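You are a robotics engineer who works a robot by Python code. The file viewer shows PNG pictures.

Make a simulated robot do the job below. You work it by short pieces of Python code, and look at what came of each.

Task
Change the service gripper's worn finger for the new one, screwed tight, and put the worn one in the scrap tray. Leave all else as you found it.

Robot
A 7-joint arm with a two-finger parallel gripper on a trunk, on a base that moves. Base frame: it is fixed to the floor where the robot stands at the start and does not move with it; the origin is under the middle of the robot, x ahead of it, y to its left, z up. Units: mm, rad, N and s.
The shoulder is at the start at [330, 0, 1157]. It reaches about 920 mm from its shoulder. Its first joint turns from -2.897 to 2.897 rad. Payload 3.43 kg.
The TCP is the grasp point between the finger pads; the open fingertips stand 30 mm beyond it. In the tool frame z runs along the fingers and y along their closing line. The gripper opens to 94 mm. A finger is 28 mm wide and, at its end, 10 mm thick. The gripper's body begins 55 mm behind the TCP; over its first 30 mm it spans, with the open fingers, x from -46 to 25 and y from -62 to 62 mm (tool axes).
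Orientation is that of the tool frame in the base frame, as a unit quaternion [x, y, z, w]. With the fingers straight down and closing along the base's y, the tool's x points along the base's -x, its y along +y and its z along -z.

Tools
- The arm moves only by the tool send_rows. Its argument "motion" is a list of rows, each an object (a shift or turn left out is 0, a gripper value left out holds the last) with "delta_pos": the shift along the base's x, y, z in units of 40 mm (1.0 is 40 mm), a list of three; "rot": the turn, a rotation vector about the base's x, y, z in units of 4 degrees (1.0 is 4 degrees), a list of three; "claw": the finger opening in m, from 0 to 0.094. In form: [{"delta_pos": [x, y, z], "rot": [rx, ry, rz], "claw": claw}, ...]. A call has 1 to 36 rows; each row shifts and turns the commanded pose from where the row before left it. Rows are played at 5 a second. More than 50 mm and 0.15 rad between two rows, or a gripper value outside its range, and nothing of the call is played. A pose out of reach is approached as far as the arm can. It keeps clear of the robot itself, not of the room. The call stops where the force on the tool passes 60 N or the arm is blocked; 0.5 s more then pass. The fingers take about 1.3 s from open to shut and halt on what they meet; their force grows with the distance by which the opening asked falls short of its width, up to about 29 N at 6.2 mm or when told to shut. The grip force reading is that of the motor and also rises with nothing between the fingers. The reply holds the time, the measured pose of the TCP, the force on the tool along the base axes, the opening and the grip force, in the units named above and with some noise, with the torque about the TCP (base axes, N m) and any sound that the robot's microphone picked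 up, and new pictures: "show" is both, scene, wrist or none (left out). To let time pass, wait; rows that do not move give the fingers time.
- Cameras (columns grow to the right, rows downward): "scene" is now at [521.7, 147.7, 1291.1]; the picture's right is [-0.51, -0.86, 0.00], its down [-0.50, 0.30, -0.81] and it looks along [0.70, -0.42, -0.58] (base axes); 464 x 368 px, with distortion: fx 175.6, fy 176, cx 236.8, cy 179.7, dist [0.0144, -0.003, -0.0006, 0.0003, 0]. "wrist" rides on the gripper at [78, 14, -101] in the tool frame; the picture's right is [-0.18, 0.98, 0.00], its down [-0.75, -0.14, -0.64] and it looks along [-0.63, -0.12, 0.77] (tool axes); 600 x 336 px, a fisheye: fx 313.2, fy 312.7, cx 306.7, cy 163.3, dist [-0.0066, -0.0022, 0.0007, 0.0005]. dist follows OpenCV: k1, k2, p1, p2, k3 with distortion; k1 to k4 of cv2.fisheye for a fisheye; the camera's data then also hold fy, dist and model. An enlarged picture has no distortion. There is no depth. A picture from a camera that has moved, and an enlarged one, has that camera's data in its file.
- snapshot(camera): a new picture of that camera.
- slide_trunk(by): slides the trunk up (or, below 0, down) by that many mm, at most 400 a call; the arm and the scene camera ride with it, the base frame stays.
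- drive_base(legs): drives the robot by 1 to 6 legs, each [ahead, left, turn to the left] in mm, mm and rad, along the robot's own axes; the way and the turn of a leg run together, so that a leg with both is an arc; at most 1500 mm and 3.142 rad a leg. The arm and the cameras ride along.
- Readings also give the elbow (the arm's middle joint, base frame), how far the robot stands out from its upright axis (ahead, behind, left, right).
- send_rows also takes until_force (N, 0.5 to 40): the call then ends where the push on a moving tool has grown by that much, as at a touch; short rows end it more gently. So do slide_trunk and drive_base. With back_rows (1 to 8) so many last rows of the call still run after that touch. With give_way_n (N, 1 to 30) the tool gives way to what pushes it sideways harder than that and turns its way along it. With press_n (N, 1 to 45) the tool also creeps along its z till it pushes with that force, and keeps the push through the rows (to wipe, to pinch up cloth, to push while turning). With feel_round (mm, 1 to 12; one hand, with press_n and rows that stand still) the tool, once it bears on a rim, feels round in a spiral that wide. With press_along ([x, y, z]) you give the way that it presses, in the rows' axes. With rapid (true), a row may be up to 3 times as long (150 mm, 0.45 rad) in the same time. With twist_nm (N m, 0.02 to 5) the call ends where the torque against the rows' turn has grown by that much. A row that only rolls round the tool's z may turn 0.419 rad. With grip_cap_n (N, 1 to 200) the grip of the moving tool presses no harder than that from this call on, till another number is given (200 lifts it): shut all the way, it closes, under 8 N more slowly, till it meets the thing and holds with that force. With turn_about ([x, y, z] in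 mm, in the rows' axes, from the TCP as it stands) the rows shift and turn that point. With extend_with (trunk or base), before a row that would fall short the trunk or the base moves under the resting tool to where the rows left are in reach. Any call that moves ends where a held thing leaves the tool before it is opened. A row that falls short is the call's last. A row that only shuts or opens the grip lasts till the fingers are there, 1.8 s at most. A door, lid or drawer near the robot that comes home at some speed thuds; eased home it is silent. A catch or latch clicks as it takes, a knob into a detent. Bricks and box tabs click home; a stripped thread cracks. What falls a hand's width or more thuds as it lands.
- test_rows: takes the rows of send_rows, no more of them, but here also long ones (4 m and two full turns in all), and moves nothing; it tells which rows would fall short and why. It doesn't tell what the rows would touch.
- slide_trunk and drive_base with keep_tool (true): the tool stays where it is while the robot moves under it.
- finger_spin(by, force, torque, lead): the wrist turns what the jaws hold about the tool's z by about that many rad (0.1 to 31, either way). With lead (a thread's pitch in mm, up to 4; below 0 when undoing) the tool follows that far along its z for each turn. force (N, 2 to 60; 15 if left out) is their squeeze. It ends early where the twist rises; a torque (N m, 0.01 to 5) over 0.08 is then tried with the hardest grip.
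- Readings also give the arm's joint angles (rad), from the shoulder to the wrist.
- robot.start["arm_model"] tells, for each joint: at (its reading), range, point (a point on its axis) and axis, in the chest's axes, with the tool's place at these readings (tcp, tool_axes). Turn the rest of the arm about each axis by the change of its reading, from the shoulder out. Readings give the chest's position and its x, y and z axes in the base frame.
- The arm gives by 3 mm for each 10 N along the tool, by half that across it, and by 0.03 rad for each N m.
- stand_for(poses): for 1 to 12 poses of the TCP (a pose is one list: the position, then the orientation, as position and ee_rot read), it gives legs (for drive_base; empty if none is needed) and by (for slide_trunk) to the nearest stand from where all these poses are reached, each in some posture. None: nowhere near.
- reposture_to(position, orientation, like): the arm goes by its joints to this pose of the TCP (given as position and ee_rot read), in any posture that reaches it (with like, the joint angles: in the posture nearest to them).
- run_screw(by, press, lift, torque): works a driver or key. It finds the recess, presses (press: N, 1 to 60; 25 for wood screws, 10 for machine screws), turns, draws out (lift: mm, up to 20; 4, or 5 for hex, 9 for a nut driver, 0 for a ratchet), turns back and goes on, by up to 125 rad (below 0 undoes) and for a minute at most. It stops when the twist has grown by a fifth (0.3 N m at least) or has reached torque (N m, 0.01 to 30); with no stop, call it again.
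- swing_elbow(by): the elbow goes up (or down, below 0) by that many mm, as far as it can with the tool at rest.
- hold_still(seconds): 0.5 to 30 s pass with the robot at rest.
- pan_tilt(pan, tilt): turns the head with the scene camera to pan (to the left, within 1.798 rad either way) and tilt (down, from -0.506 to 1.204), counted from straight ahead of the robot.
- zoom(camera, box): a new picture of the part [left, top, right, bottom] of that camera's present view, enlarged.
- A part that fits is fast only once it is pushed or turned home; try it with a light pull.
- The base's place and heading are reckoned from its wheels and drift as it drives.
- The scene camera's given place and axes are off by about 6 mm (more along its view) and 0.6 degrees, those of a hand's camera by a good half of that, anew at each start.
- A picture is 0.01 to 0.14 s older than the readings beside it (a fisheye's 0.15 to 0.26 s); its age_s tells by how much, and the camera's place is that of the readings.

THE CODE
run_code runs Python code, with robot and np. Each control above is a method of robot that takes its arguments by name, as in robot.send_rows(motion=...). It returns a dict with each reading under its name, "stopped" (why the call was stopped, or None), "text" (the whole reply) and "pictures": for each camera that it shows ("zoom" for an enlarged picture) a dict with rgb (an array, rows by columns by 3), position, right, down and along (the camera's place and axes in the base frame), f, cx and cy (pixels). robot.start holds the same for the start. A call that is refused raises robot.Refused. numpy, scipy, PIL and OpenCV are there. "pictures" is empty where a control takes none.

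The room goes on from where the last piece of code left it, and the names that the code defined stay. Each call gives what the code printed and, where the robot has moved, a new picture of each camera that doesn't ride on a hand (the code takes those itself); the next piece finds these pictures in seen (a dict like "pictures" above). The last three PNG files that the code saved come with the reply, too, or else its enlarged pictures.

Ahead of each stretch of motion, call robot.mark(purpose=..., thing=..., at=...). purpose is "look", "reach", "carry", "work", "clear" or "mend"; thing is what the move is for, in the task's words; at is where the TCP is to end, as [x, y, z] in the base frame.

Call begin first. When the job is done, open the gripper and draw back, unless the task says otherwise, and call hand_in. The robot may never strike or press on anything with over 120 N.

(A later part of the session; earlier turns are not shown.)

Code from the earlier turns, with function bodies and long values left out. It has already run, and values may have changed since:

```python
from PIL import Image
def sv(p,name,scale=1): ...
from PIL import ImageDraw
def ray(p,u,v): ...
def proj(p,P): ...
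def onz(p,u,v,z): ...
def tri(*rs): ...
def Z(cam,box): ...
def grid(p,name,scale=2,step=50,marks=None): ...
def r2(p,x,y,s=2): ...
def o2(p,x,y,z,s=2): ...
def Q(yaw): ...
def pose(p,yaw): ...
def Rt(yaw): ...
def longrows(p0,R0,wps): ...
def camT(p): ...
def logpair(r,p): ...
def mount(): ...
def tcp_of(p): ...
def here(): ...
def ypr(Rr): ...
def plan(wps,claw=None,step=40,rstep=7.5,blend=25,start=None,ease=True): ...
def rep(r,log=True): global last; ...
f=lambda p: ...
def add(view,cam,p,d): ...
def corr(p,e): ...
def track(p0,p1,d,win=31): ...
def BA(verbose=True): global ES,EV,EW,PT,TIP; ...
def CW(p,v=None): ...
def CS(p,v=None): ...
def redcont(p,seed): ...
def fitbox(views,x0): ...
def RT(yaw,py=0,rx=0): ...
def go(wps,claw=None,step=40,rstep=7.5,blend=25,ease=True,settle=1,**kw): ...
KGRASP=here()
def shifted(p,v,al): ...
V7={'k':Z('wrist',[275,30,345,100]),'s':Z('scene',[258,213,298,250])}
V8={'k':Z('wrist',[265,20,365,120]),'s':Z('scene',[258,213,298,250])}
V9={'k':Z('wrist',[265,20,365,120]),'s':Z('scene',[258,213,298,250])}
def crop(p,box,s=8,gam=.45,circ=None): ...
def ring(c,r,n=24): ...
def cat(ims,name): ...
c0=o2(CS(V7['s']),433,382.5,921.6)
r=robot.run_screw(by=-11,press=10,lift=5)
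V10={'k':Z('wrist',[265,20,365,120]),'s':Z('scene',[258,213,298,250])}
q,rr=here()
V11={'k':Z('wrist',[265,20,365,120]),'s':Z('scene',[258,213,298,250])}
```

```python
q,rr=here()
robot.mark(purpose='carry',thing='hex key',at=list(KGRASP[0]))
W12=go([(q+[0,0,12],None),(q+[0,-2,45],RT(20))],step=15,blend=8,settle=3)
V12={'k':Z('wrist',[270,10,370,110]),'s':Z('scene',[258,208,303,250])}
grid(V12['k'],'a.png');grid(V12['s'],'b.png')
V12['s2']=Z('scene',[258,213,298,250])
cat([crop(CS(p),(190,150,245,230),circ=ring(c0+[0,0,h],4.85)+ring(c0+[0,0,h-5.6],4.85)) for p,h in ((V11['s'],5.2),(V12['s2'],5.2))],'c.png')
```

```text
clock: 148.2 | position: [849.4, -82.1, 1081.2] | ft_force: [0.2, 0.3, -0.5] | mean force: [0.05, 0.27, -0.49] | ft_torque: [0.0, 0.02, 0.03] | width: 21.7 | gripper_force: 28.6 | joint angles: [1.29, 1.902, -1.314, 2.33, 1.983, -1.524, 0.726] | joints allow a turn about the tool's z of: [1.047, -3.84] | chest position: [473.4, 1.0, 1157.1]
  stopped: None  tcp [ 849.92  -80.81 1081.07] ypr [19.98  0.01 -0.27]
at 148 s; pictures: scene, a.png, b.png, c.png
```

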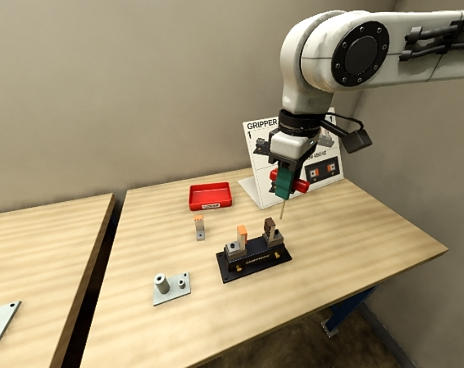

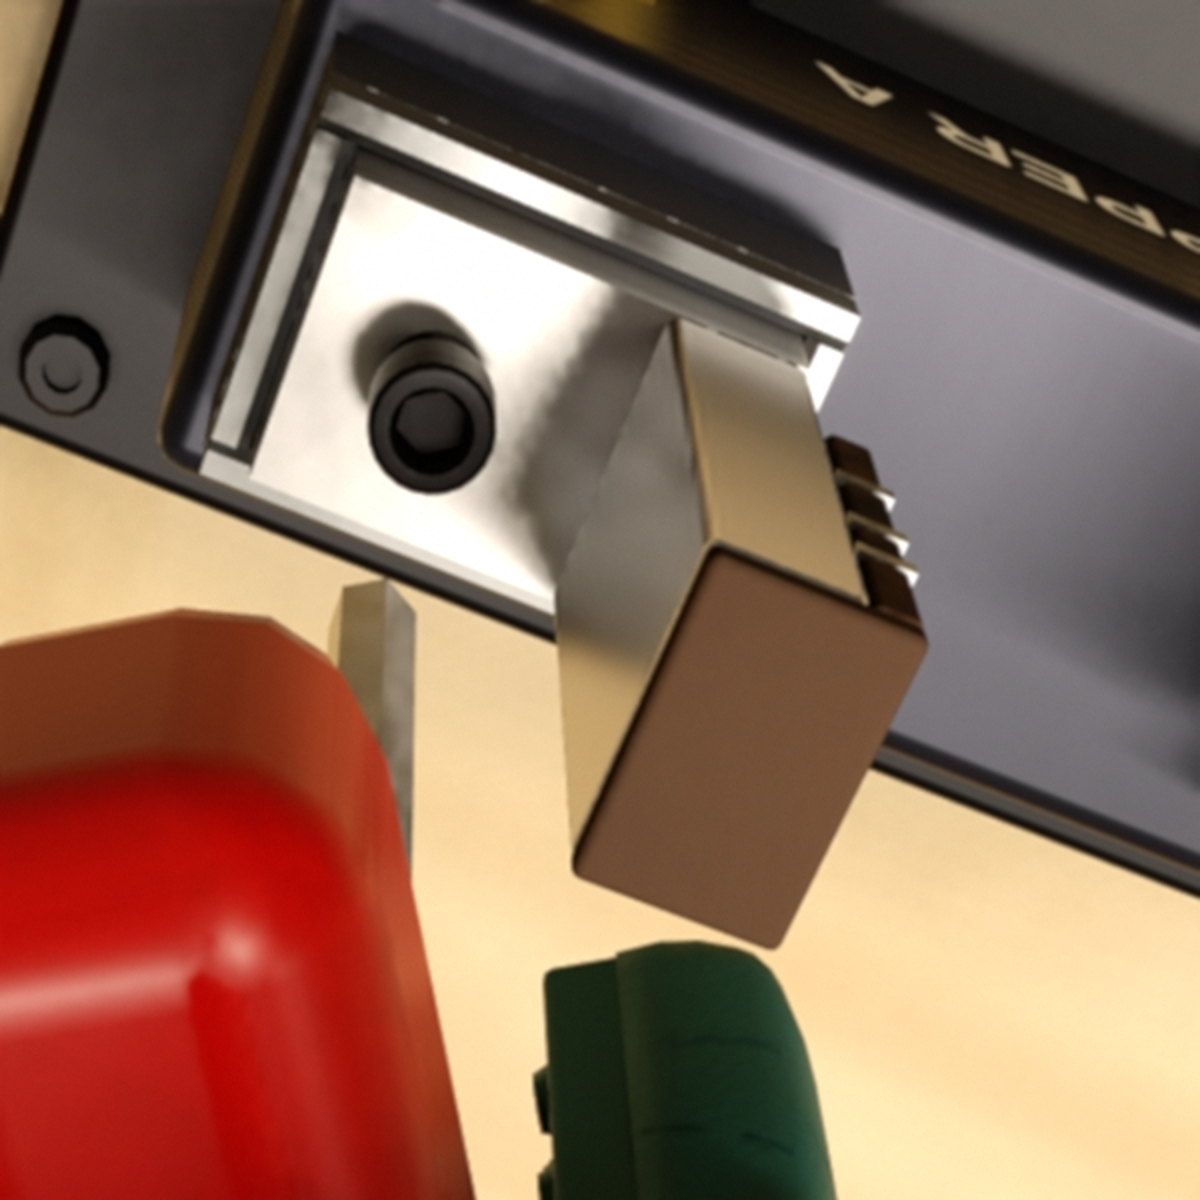

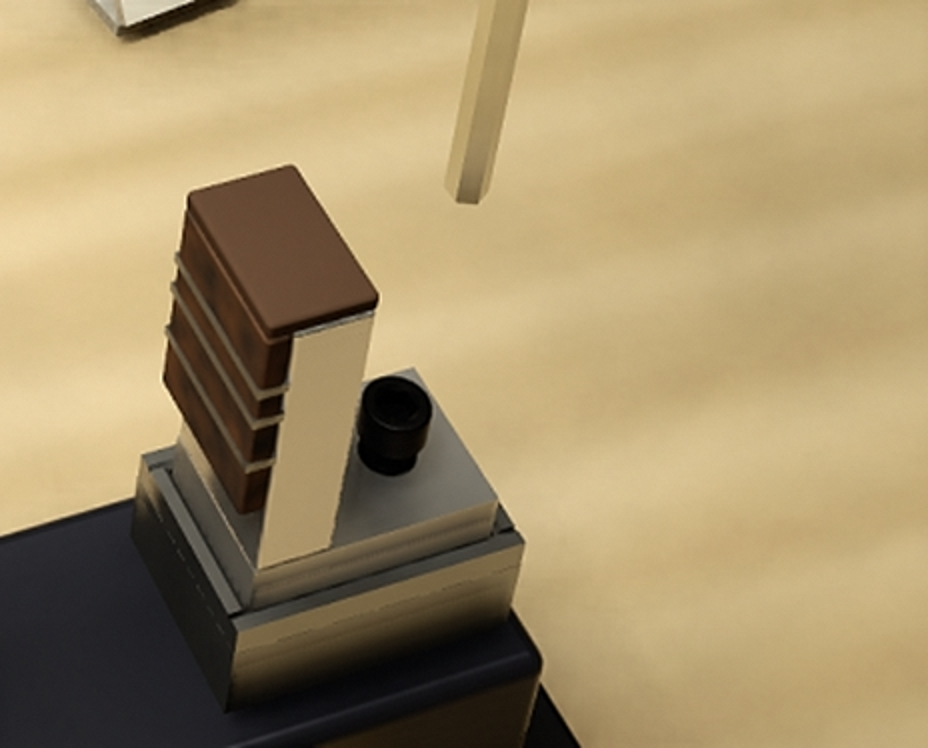

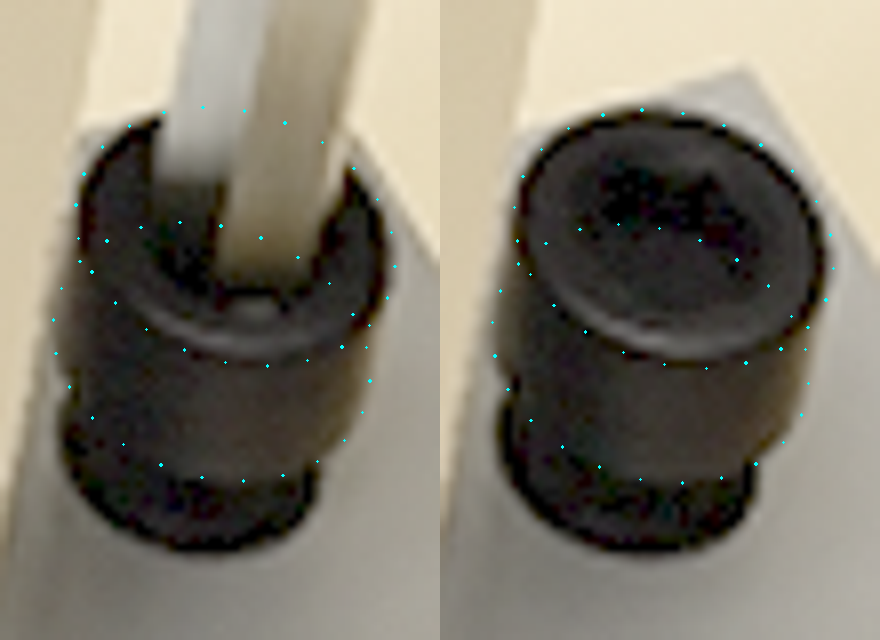

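```python
t_=tri(r2(CW(V12['k']),344+415-386,587+614-579),r2(CS(V12['s']),468,188));q,rr=here();KT=rr.inv().apply(t_[0]-q);print(t_,KT)
print('head',tri(r2(CW(V12['k']),432,428),r2(CS(V12['s']),397,404)))
tb=PT['tube'];print(tb,KGRASP[0]+KGRASP[1].apply([0,0,60]))
R0=RT(-12.7);tgt=tb+[0,0,10]-R0.apply([0,0,KT[2]])
W13=go([((q[0],q[1],1102),None),((tgt[0],tgt[1]-100,1102),R0),((tgt[0],tgt[1],1060),R0),(tgt,R0)],step=35,blend=40,settle=3)
V13={'k':Z('wrist',[260,20,360,120]),'s':Z('scene',[140,250,195,300])}
grid(V13['k'],'a.png');grid(V13['s'],'b.png')
```

```text
(array([848.52, -81.48, 970.7 ]), [0.74, 0.74]) [  1.36   0.33 110.37]
head (array([849.36, -77.51, 927.44]), [0.58, 0.58])
[900.33 200.82 899.2 ] [899.67 199.77 898.09]
clock: 151.3 | position: [900.7, 202.9, 1019.6] | ft_force: [1.0, -0.3, -0.9] | mean force: [0.12, 0.07, -0.4] | ft_torque: [-0.01, 0.04, 0.0] | width: 21.7 | gripper_force: 28.5 | joint angles: [0.475, 1.792, -1.527, 2.086, 1.787, -1.497, 1.829] | joints allow a turn about the tool's z of: [1.222, -4.887] | chest position: [473.4, 1.1, 1156.6]
  stopped: None  tcp [ 901.04  203.82 1019.09] ypr [-12.64   0.09   0.12]
at 151 s; pictures: scene, a.png, b.png
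```

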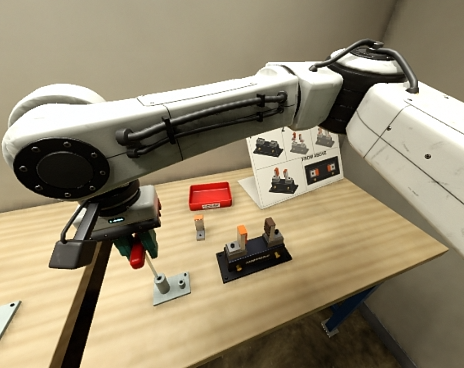

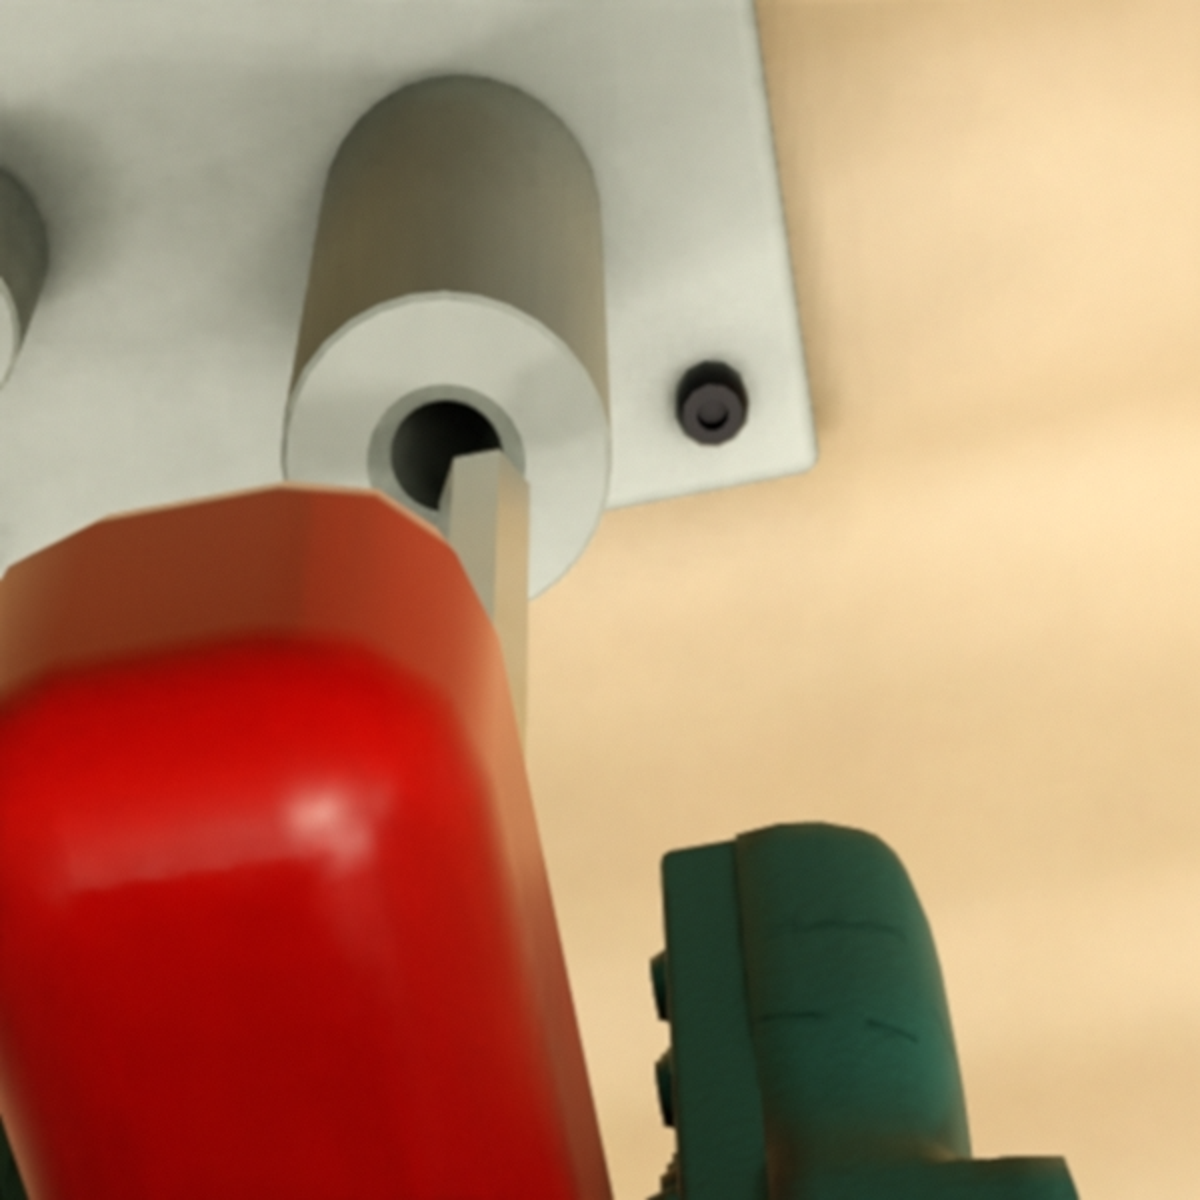

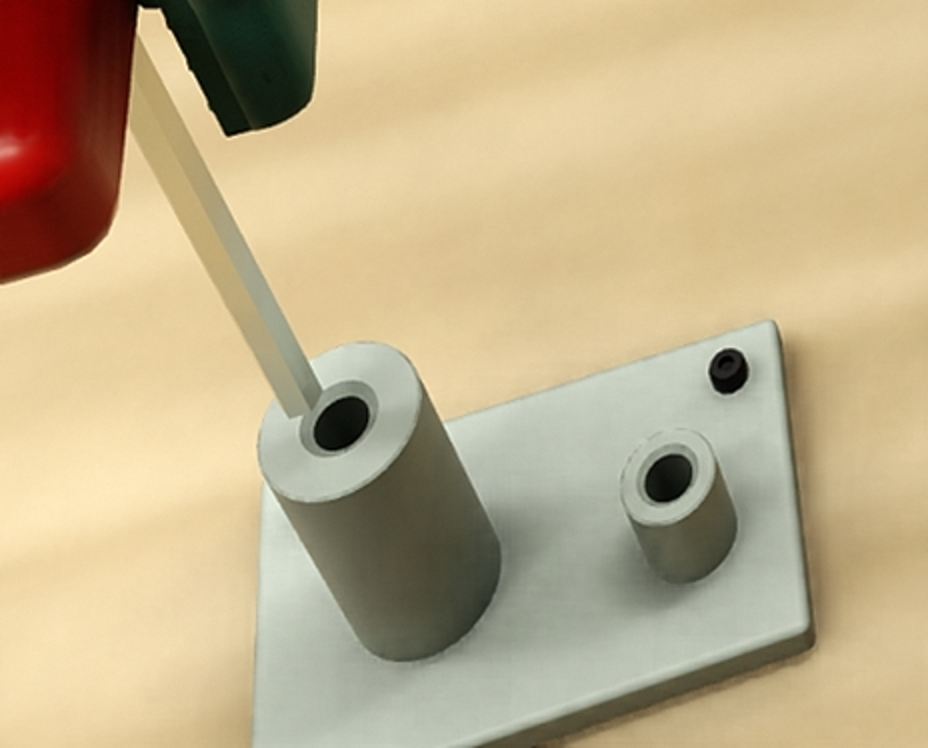

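```python
a_=CW(V13['k']);b_=CS(V13['s']);q,rr=here();zt=q[2]-KT[2]
d1=o2(a_,446,456,tb[2])-o2(a_,484,492,zt);d2=o2(b_,339,421,tb[2])-o2(b_,303,397,zt)
print(d1,d2,tri(r2(a_,446,456),r2(b_,339,421)),tri(r2(a_,484,492),r2(b_,303,397)))
d=(d1+d2)/2;p=q+[d[0],d[1],0]
W14=go([((p[0],p[1],q[2]-3),None),((p[0],p[1],q[2]-20),None)],step=5,blend=1,settle=0,until_force=5)
```

```text
[-0.01 -2.85 -9.51] [-0.08 -2.42 -9.51] (array([900.7 , 201.18, 898.47]), [0.41, 0.41]) (array([901.08, 203.8 , 907.28]), [0.57, 0.57])
clock: 153.1 | position: [901.0, 199.9, 998.6] | ft_force: [0.6, -0.7, -0.2] | ft_torque: [0.01, -0.06, -0.02] | width: 21.7 | gripper_force: 28.1 | joint angles: [0.48, 1.761, -1.564, 2.105, 1.738, -1.478, 1.84] | joints allow a turn about the tool's z of: [1.222, -4.712] | chest position: [473.4, 1.1, 1156.6]
  stopped: None  tcp [899.52 199.33 998.27] ypr [-12.73  -0.05   0.11]
at 153 s; pictures: scene
```

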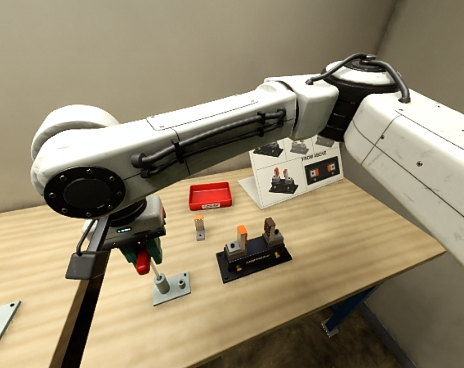

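```python
q,rr=here()
W14=go([((q[0]+.3,q[1]+.5,955.0),None)],step=5,ease=False,settle=0,until_force=3)
V14={'s':Z('scene',[115,215,205,305])};grid(V14['s'],'a.png')
```

```text
clock: 155.7 | position: [901.1, 201.0, 957.4] | ft_force: [-0.4, -0.4, -0.6] | ft_torque: [0.0, 0.0, 0.03] | width: 21.7 | gripper_force: 29.2 | joint angles: [0.471, 1.709, -1.649, 2.112, 1.651, -1.431, 1.85] | joints allow a turn about the tool's z of: [1.047, -4.712] | chest position: [473.4, 1.1, 1156.9] | stopped in row 9: the force on the tool changed by as much as was asked; the commanded pose now lies on the row's line, as far along as the tool got
  stopped: stopped in row 9: the force on the tool changed by as much as was asked; the commanded pose now lies on the row's line, as far along as the tool got  tcp [900.64 200.49 957.7 ] ypr [-12.65   0.09   0.07]
at 156 s; pictures: scene, a.png
```

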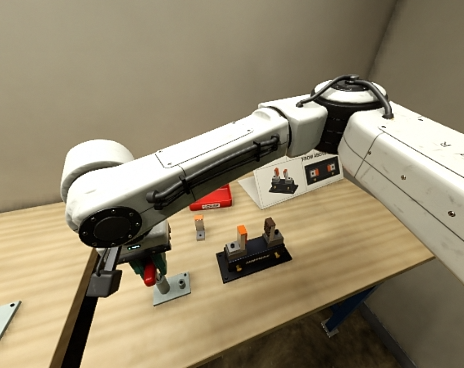

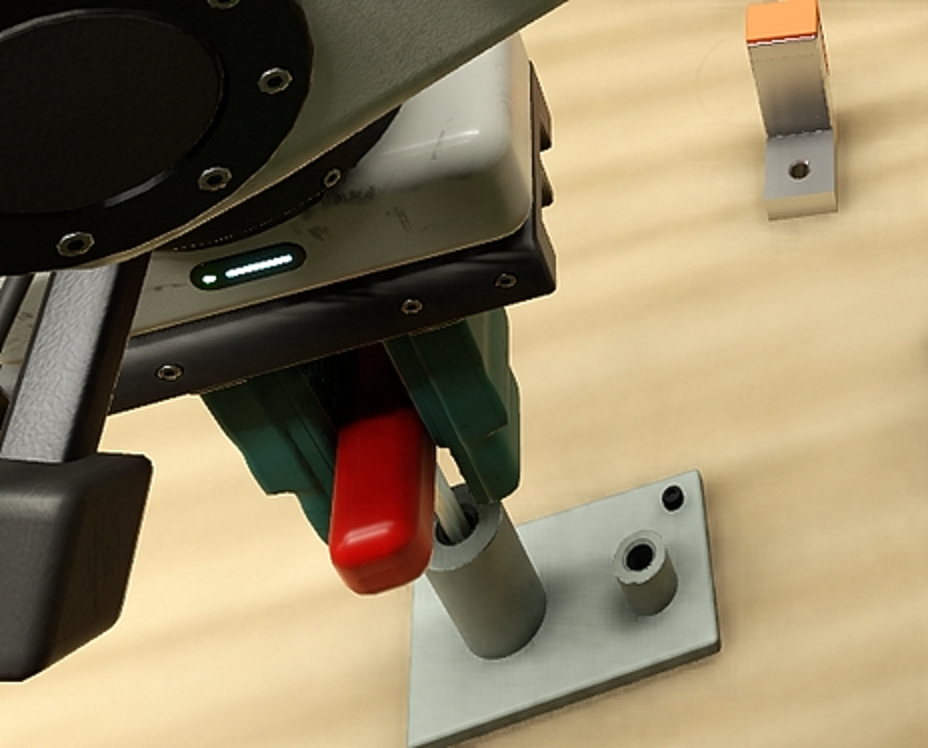

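```python
KPUT=here();q=KPUT[0]
GY=np.degrees(np.arctan2(*(PT['screwL']-PT['screw'])[[1,0]]));print(GY)
u=np.array([np.cos(np.radians(GY)),np.sin(np.radians(GY)),0]);sc=PT['screw'].copy()
robot.mark(purpose='clear',thing='hex key',at=[q[0],q[1],1025])
rep(robot.send_rows(motion=[{'claw':0.036}]),False)
a=sc-8*u
robot.mark(purpose='reach',thing="worn finger's screw",at=[*(sc-4*u)[:2],950])
rows=plan([((q[0],q[1],1030),None),((a[0],a[1],1030),RT(GY)),((a[0],a[1],968),RT(GY))],step=35,blend=20)+[{},{},{}]
rows[8]['claw']=0.024
print(robot.test_rows(motion=rows)['text'])
W15=rep(robot.send_rows(motion=rows))
V15={'k':Z('wrist',[235,50,375,190]),'s':Z('scene',[252,200,310,255]),'key':Z('scene',[135,240,200,310])}
grid(V15['k'],'a.png');grid(V15['s'],'b.png');grid(V15['key'],'c.png')
```

```text
77.55652313943554
clock: 156.7 | position: [900.2, 200.1, 957.2] | ft_force: [0.3, -0.8, 0.9] | mean force: [0.09, -0.27, -0.12] | ft_torque: [-0.01, 0.02, -0.01] | width: 36.7 | gripper_force: 0.1 | joint angles: [0.469, 1.709, -1.649, 2.114, 1.651, -1.431, 1.854] | joints allow a turn about the tool's z of: [1.047, -4.712] | chest position: [473.4, 1.1, 1157.0]
  stopped: None  tcp [900.39 201.16 957.11] ypr [-12.62   0.13   0.15]
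every row is in reach
clock: 161.0 | position: [847.6, -86.2, 966.6] | ft_force: [-1.1, -0.1, -0.7] | mean force: [0.01, 0.41, -0.01] | ft_torque: [0.06, 0.04, -0.01] | width: 23.7 | gripper_force: 0.0 | joint angles: [1.274, 1.52, -1.484, 2.417, 1.602, -1.662, -0.206] | joints allow a turn about the tool's z of: [3.142, -2.793] | chest position: [474.8, 0.2, 1154.7]
  stopped: None  tcp [847.68 -86.89 966.58] ypr [77.36  0.01  0.26]
at 161 s; pictures: scene, a.png, b.png, c.png
```

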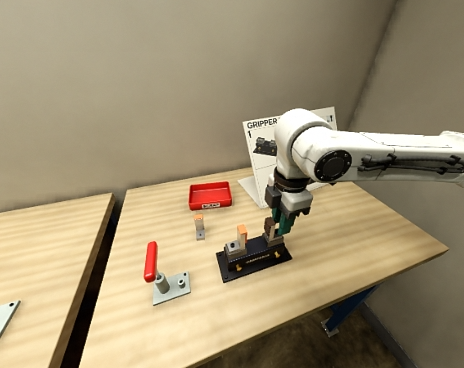

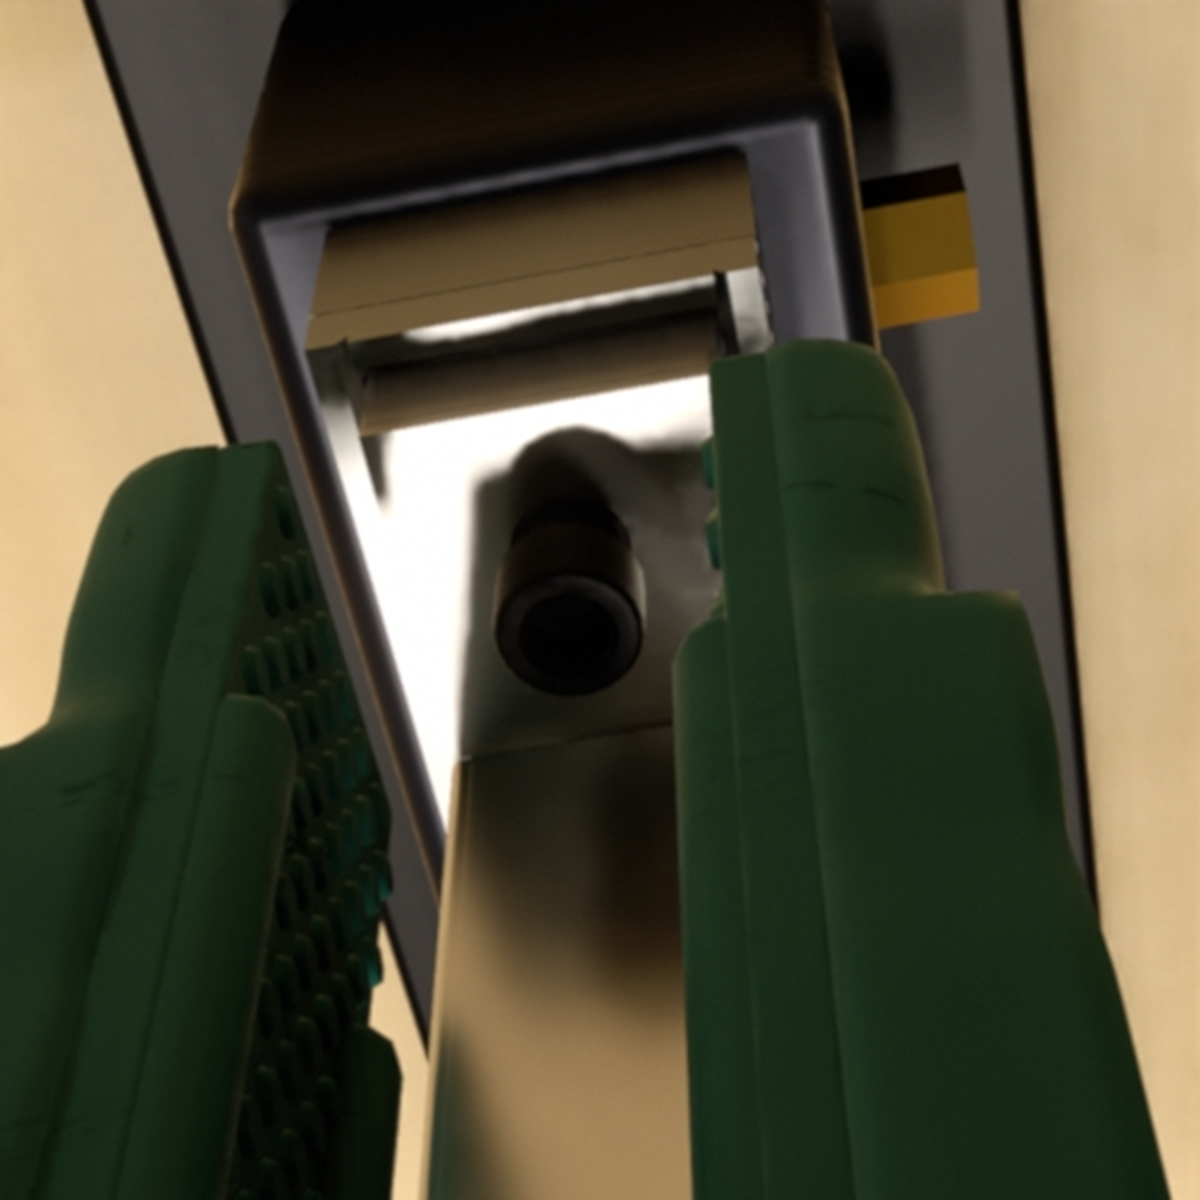

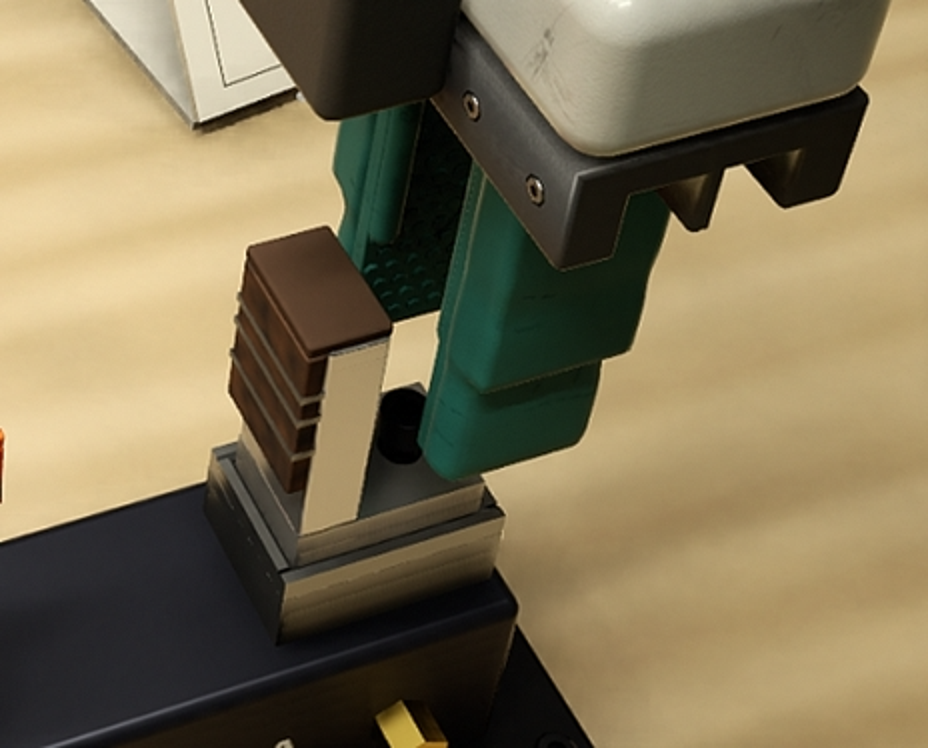

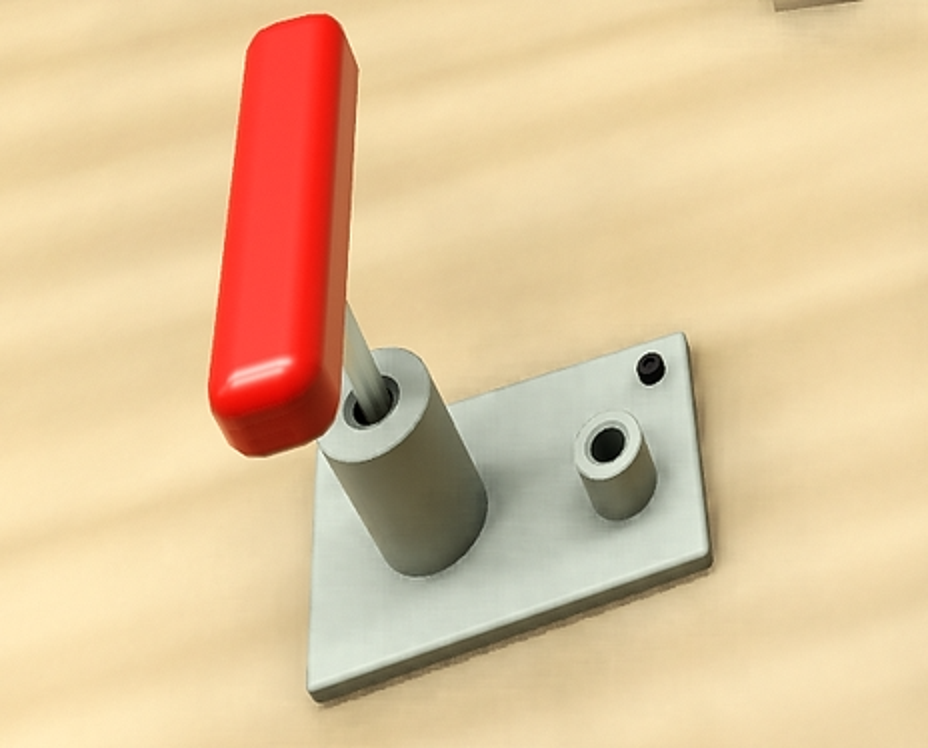

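```python
q,rr=here();a_=CW(V15['k']);b_=CS(V15['s'])
h=tri(r2(a_,568,635),r2(b_,405,412));print(h,rr.inv().apply(h[0]-q),rr.inv().apply(o2(a_,568,635,926.9)-q))
def tips(w,q,rr): return [q+rr.apply([sx*TIP[0],sy*(w/2+TIP[1]),TIP[2]]) for sx in (1,-1) for sy in (1,-1)]
print(proj(a_,tips(23.7,q,rr))*2+.5,proj(b_,tips(23.7,q,rr))*2+.5,mount()[0])
```

```text
(array([849.79, -77.97, 925.47]), [0.3, 0.3]) [-8.98 -0.15 41.15] [-8.29 -0.23 39.71]
[[711.15 363.64]
 [279.43 441.22]
 [782.3  755.85]
 [395.12 818.15]] [[558.39 392.23]
 [486.32 289.87]
 [424.82 431.79]
 [357.37 326.09]] [  77.3    14.54 -100.95]
at 161 s; pictures: none, as the robot has not moved
```

```python
p=q+rr.apply([-4.3,-0.2,17.0])
rows=plan([(q+rr.apply([-4,-.2,8]),None),(p,None)],step=9,blend=3)+[{},{'claw':0.0},{},{}]
W16=rep(robot.send_rows(motion=rows))
V16={'k':Z('wrist',[255,70,355,170]),'s':Z('scene',[252,200,310,255])}
grid(V16['k'],'a.png');grid(V16['s'],'b.png')
```

```text
clock: 163.4 | position: [849.1, -81.5, 951.3] | ft_force: [-2.7, 1.4, 1.7] | mean force: [-1.53, 0.57, 0.46] | ft_torque: [-0.02, 0.09, 0.02] | width: 8.9 | gripper_force: 29.3 | joint angles: [1.265, 1.494, -1.525, 2.416, 1.559, -1.653, -0.201] | joints allow a turn about the tool's z of: [3.142, -2.793] | chest position: [474.6, 0.3, 1154.7]
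  stopped: None  tcp [848.35 -81.11 951.34] ypr [77.43  0.12  0.35]
at 163 s; pictures: scene, a.png, b.png
```

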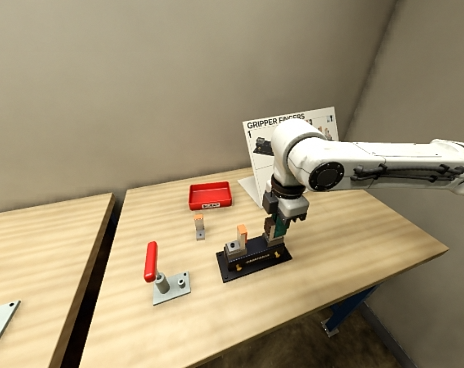

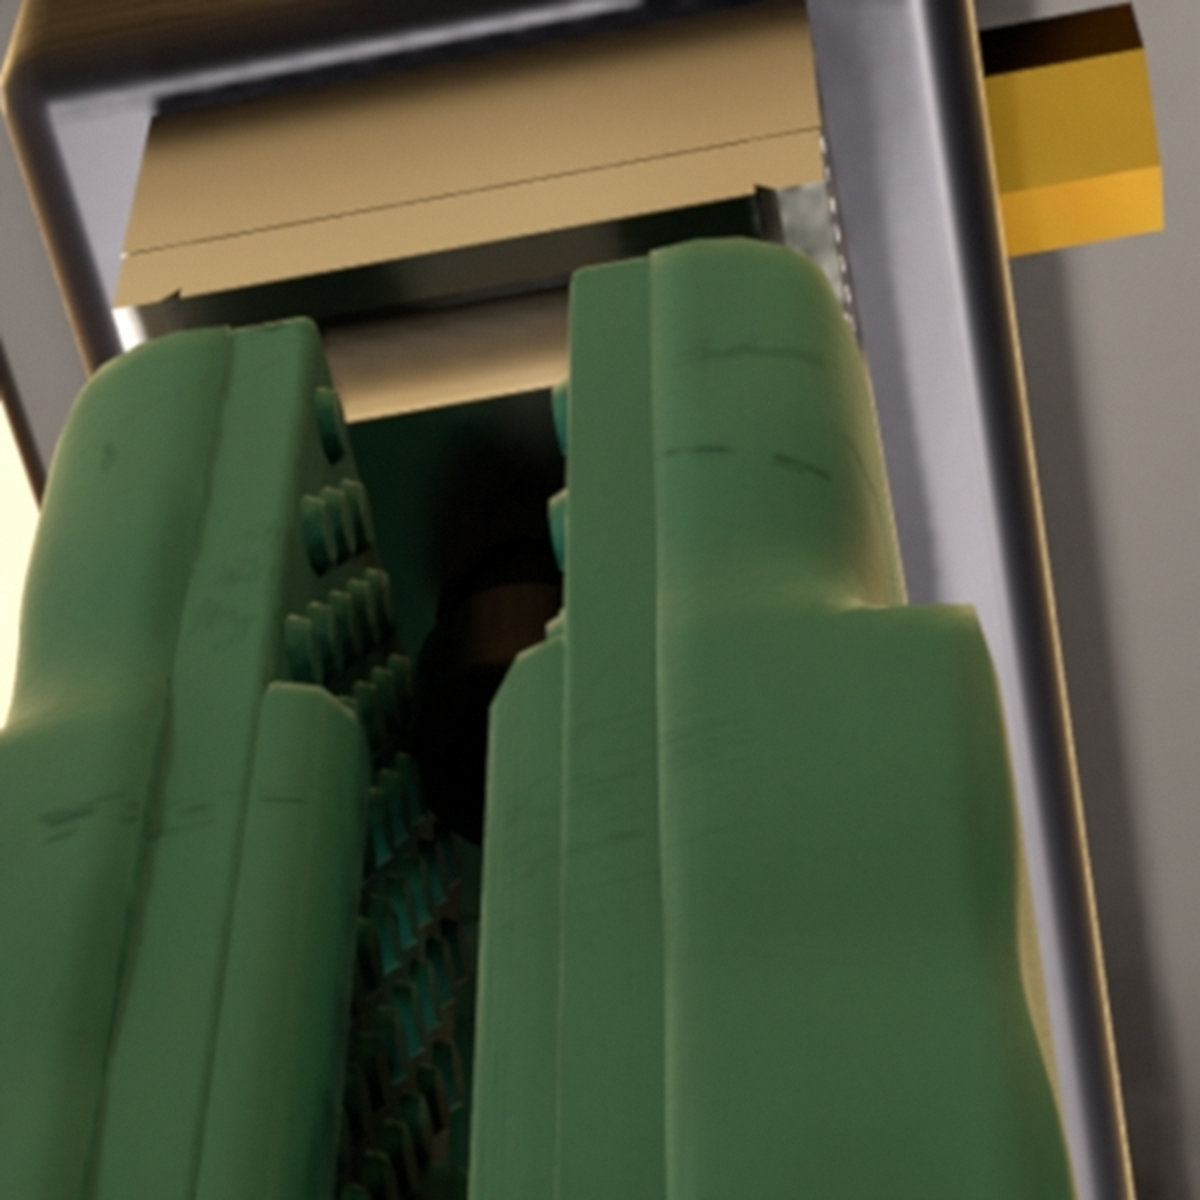

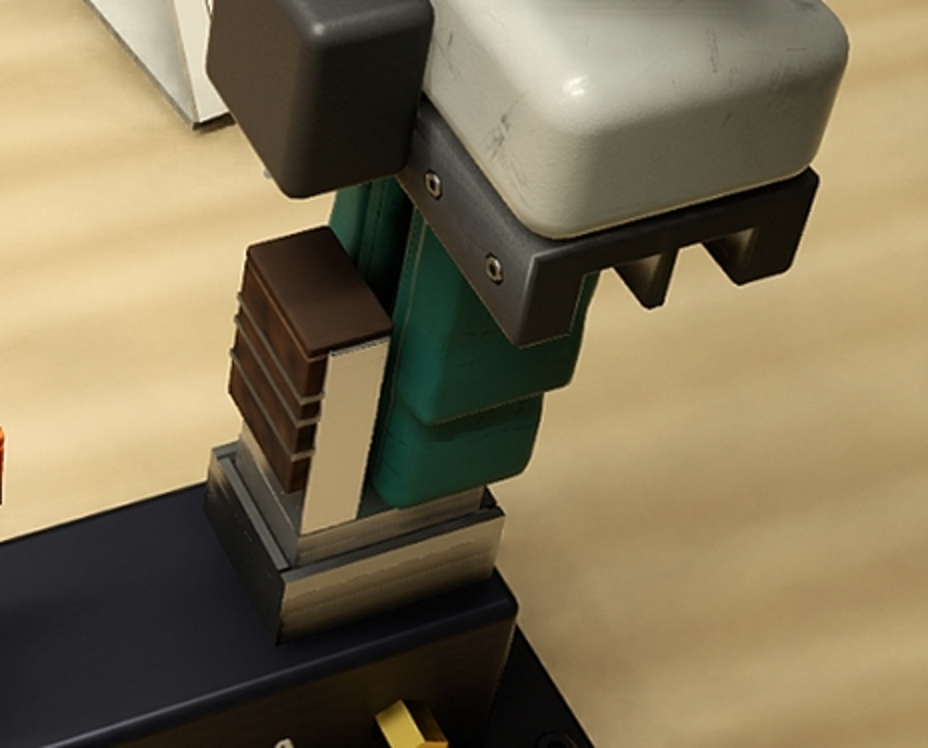

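```python
SGRASP=here();q,rr=SGRASP
robot.mark(purpose='carry',thing='screw',at=[990,79,885])
W17=go([(q+[0,0,22],None)],step=3,ease=False,settle=2,until_force=8)
V17={'k':Z('wrist',[255,70,355,170]),'s':Z('scene',[252,200,310,255])}
grid(V17['k'],'a.png');grid(V17['s'],'b.png')
```

```text
clock: 164.5 | position: [849.0, -81.4, 951.3] | ft_force: [-1.2, 0.6, 0.1] | ft_torque: [-0.02, 0.02, 0.04] | width: 8.9 | gripper_force: 29.5 | joint angles: [1.265, 1.492, -1.525, 2.417, 1.555, -1.655, -0.199] | joints allow a turn about the tool's z of: [3.142, -2.793] | chest position: [474.8, 0.2, 1154.8] | stopped in row 3: the force on the tool changed by as much as was asked; the commanded pose now lies on the row's line, as far along as the tool got
  stopped: stopped in row 3: the force on the tool changed by as much as was asked; the commanded pose now lies on the row's line, as far along as the tool got  tcp [848.33 -81.11 951.32] ypr [77.4   0.05  0.32]
at 165 s; pictures: scene, a.png, b.png
```

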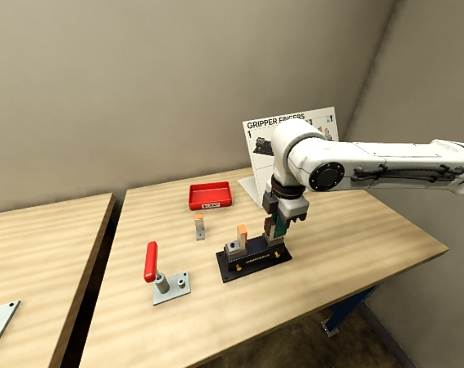

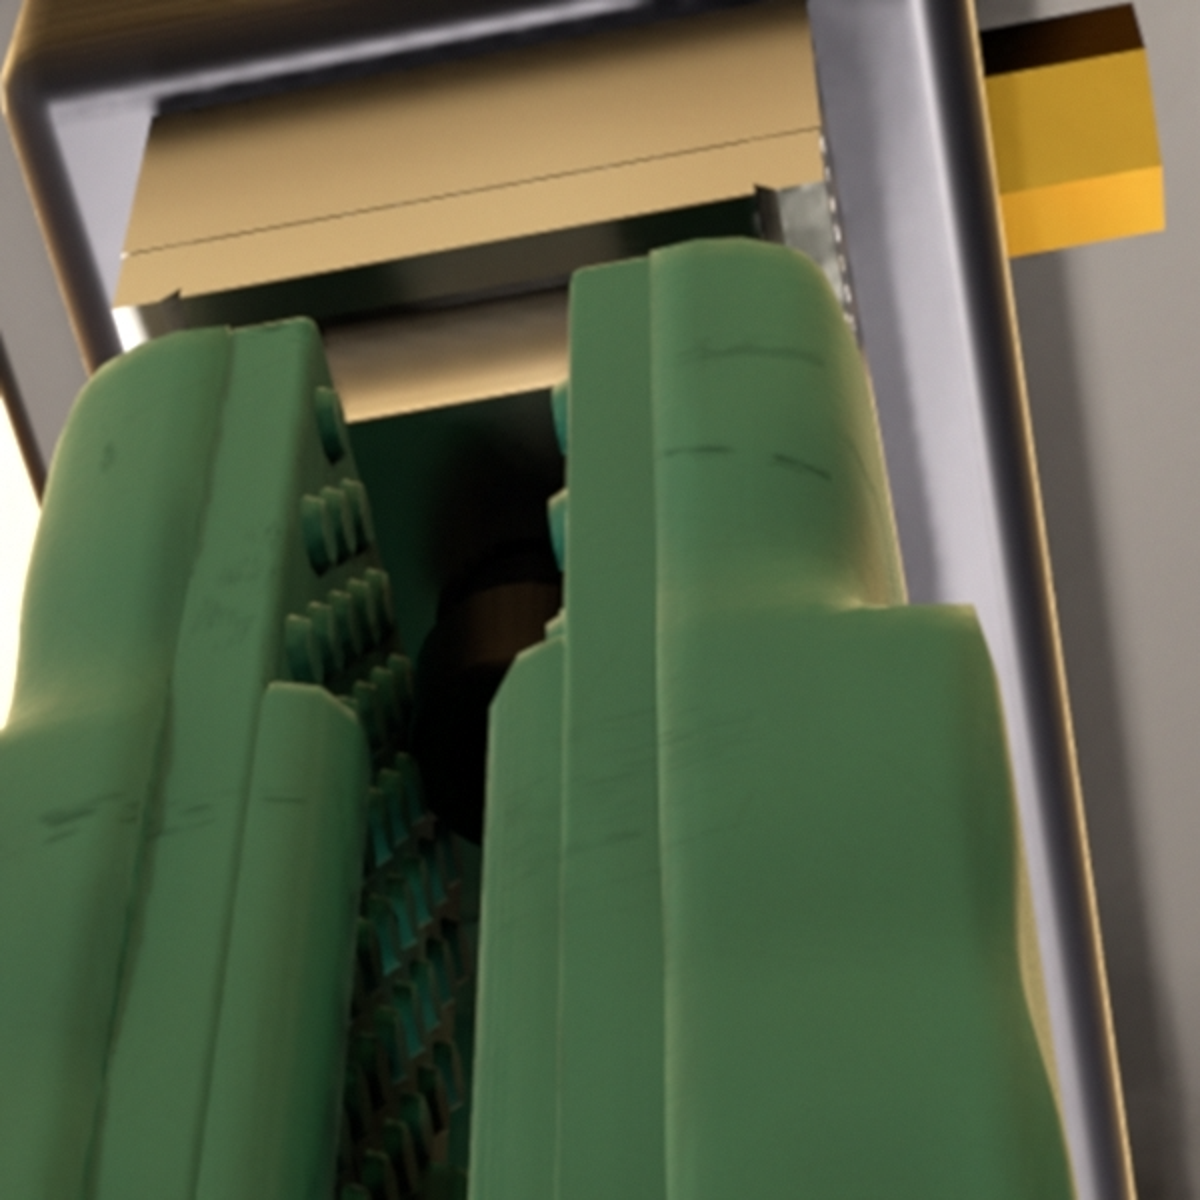

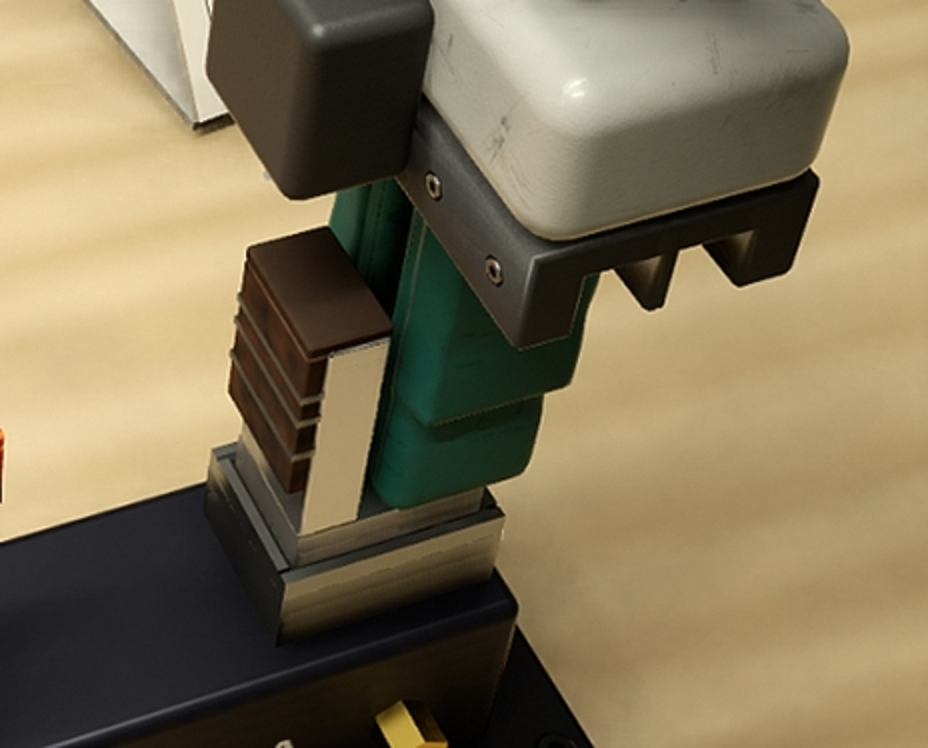

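```python
q,rr=here()
robot.mark(purpose='work',thing='screw',at=list(q))
ab=[float(v) for v in rr.apply([-3.3,0,27])]
W18=rep(robot.send_rows(motion=[{'delta_pos':[0,0,1/40],'rot':[0,0,.5]}]+[{'rot':[0,0,.5]}]*4+[{},{},{}],turn_about=ab))
V18={'k':Z('wrist',[255,70,355,170]),'s':Z('scene',[252,200,310,255])}
grid(V18['k'],'a.png');grid(V18['s'],'b.png')
```

```text
clock: 166.2 | position: [850.4, -82.7, 953.0] | ft_force: [0.2, -0.2, 0.3] | mean force: [-0.17, 0.19, 0.11] | ft_torque: [0.06, 0.02, -0.02] | width: 8.9 | gripper_force: 29.0 | joint angles: [1.264, 1.492, -1.52, 2.416, 1.557, -1.658, -0.375] | joints allow a turn about the tool's z of: [3.316, -2.618] | chest position: [474.8, 0.2, 1154.7]
  stopped: None  tcp [849.34 -80.83 951.76] ypr [87.48 -0.    0.32]
at 166 s; pictures: scene, a.png, b.png
```

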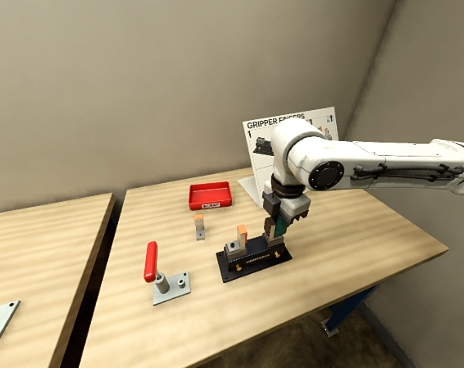

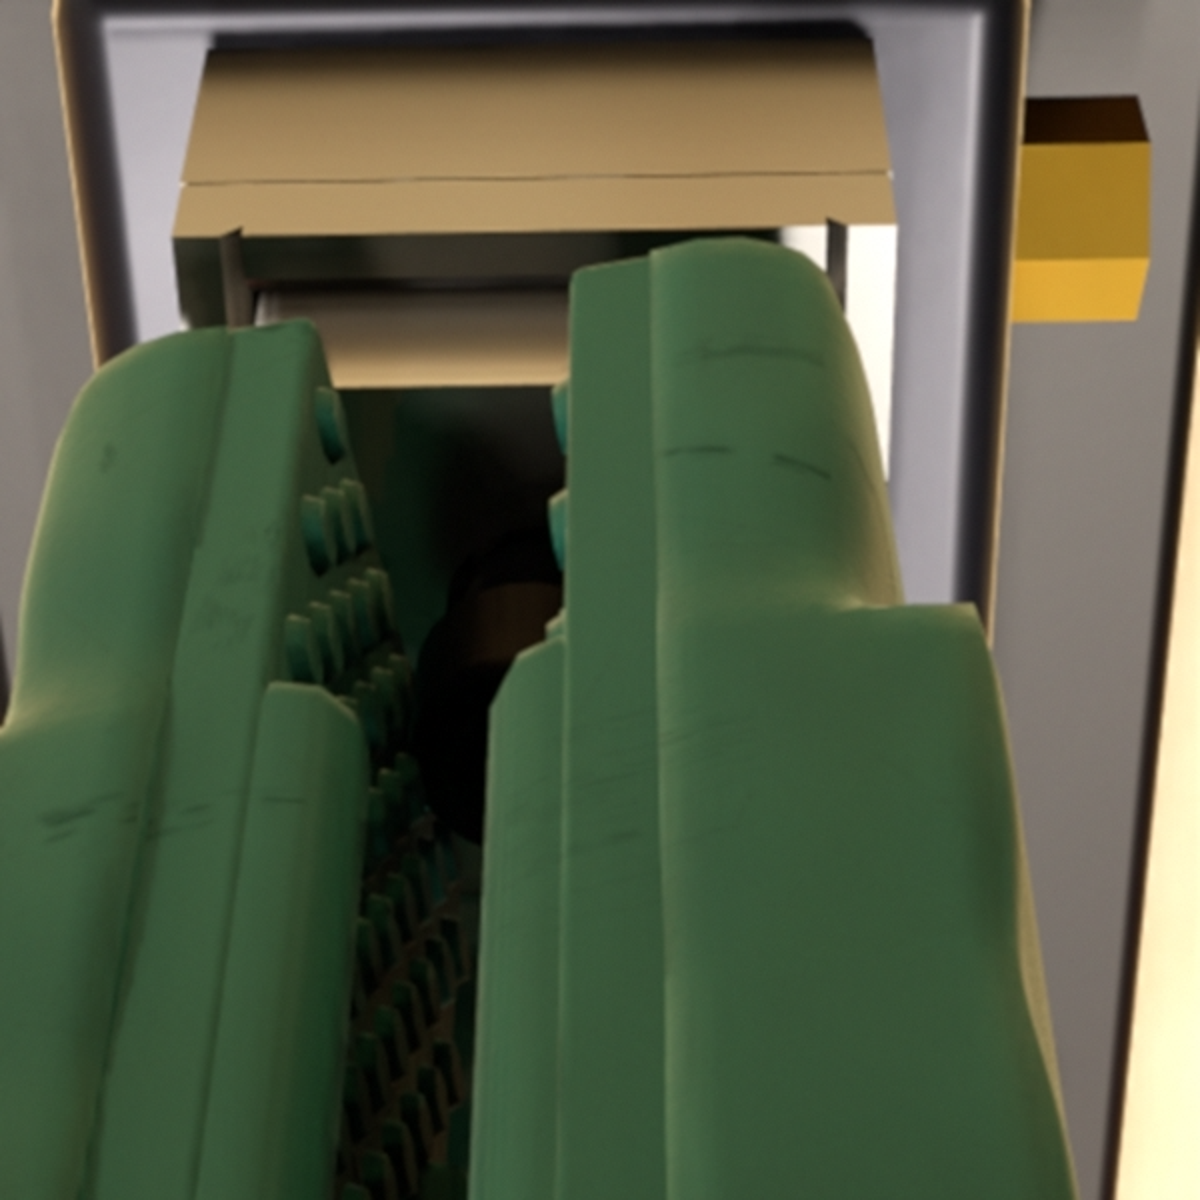

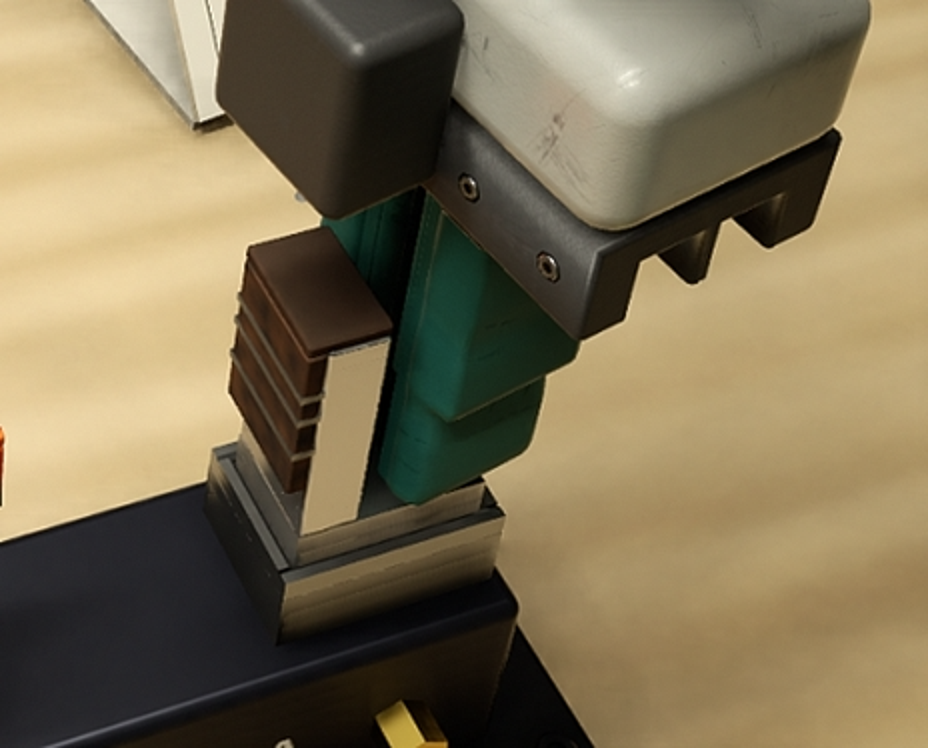

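```python
SGRASP=here();q,rr=SGRASP
robot.mark(purpose='carry',thing='screw',at=[990,79,885])
W19=go([(q+[0,0,22],None)],step=4,ease=False,settle=2,until_force=6)
V19={'k':Z('wrist',[255,50,355,150]),'s':Z('scene',[258,205,303,248])}
grid(V19['k'],'a.png');grid(V19['s'],'b.png')
```

```text
clock: 168.0 | position: [850.2, -81.2, 974.8] | ft_force: [-0.3, -0.3, 0.0] | mean force: [-0.04, 0.14, -0.28] | ft_torque: [0.0, 0.0, 0.04] | width: 8.9 | gripper_force: 29.4 | joint angles: [1.258, 1.524, -1.457, 2.412, 1.625, -1.677, -0.372] | joints allow a turn about the tool's z of: [3.316, -2.618] | chest position: [474.8, 0.2, 1154.7]
  stopped: None  tcp [849.89 -82.13 974.96] ypr [87.33 -0.03  0.1 ]
at 168 s; pictures: scene, a.png, b.png
```

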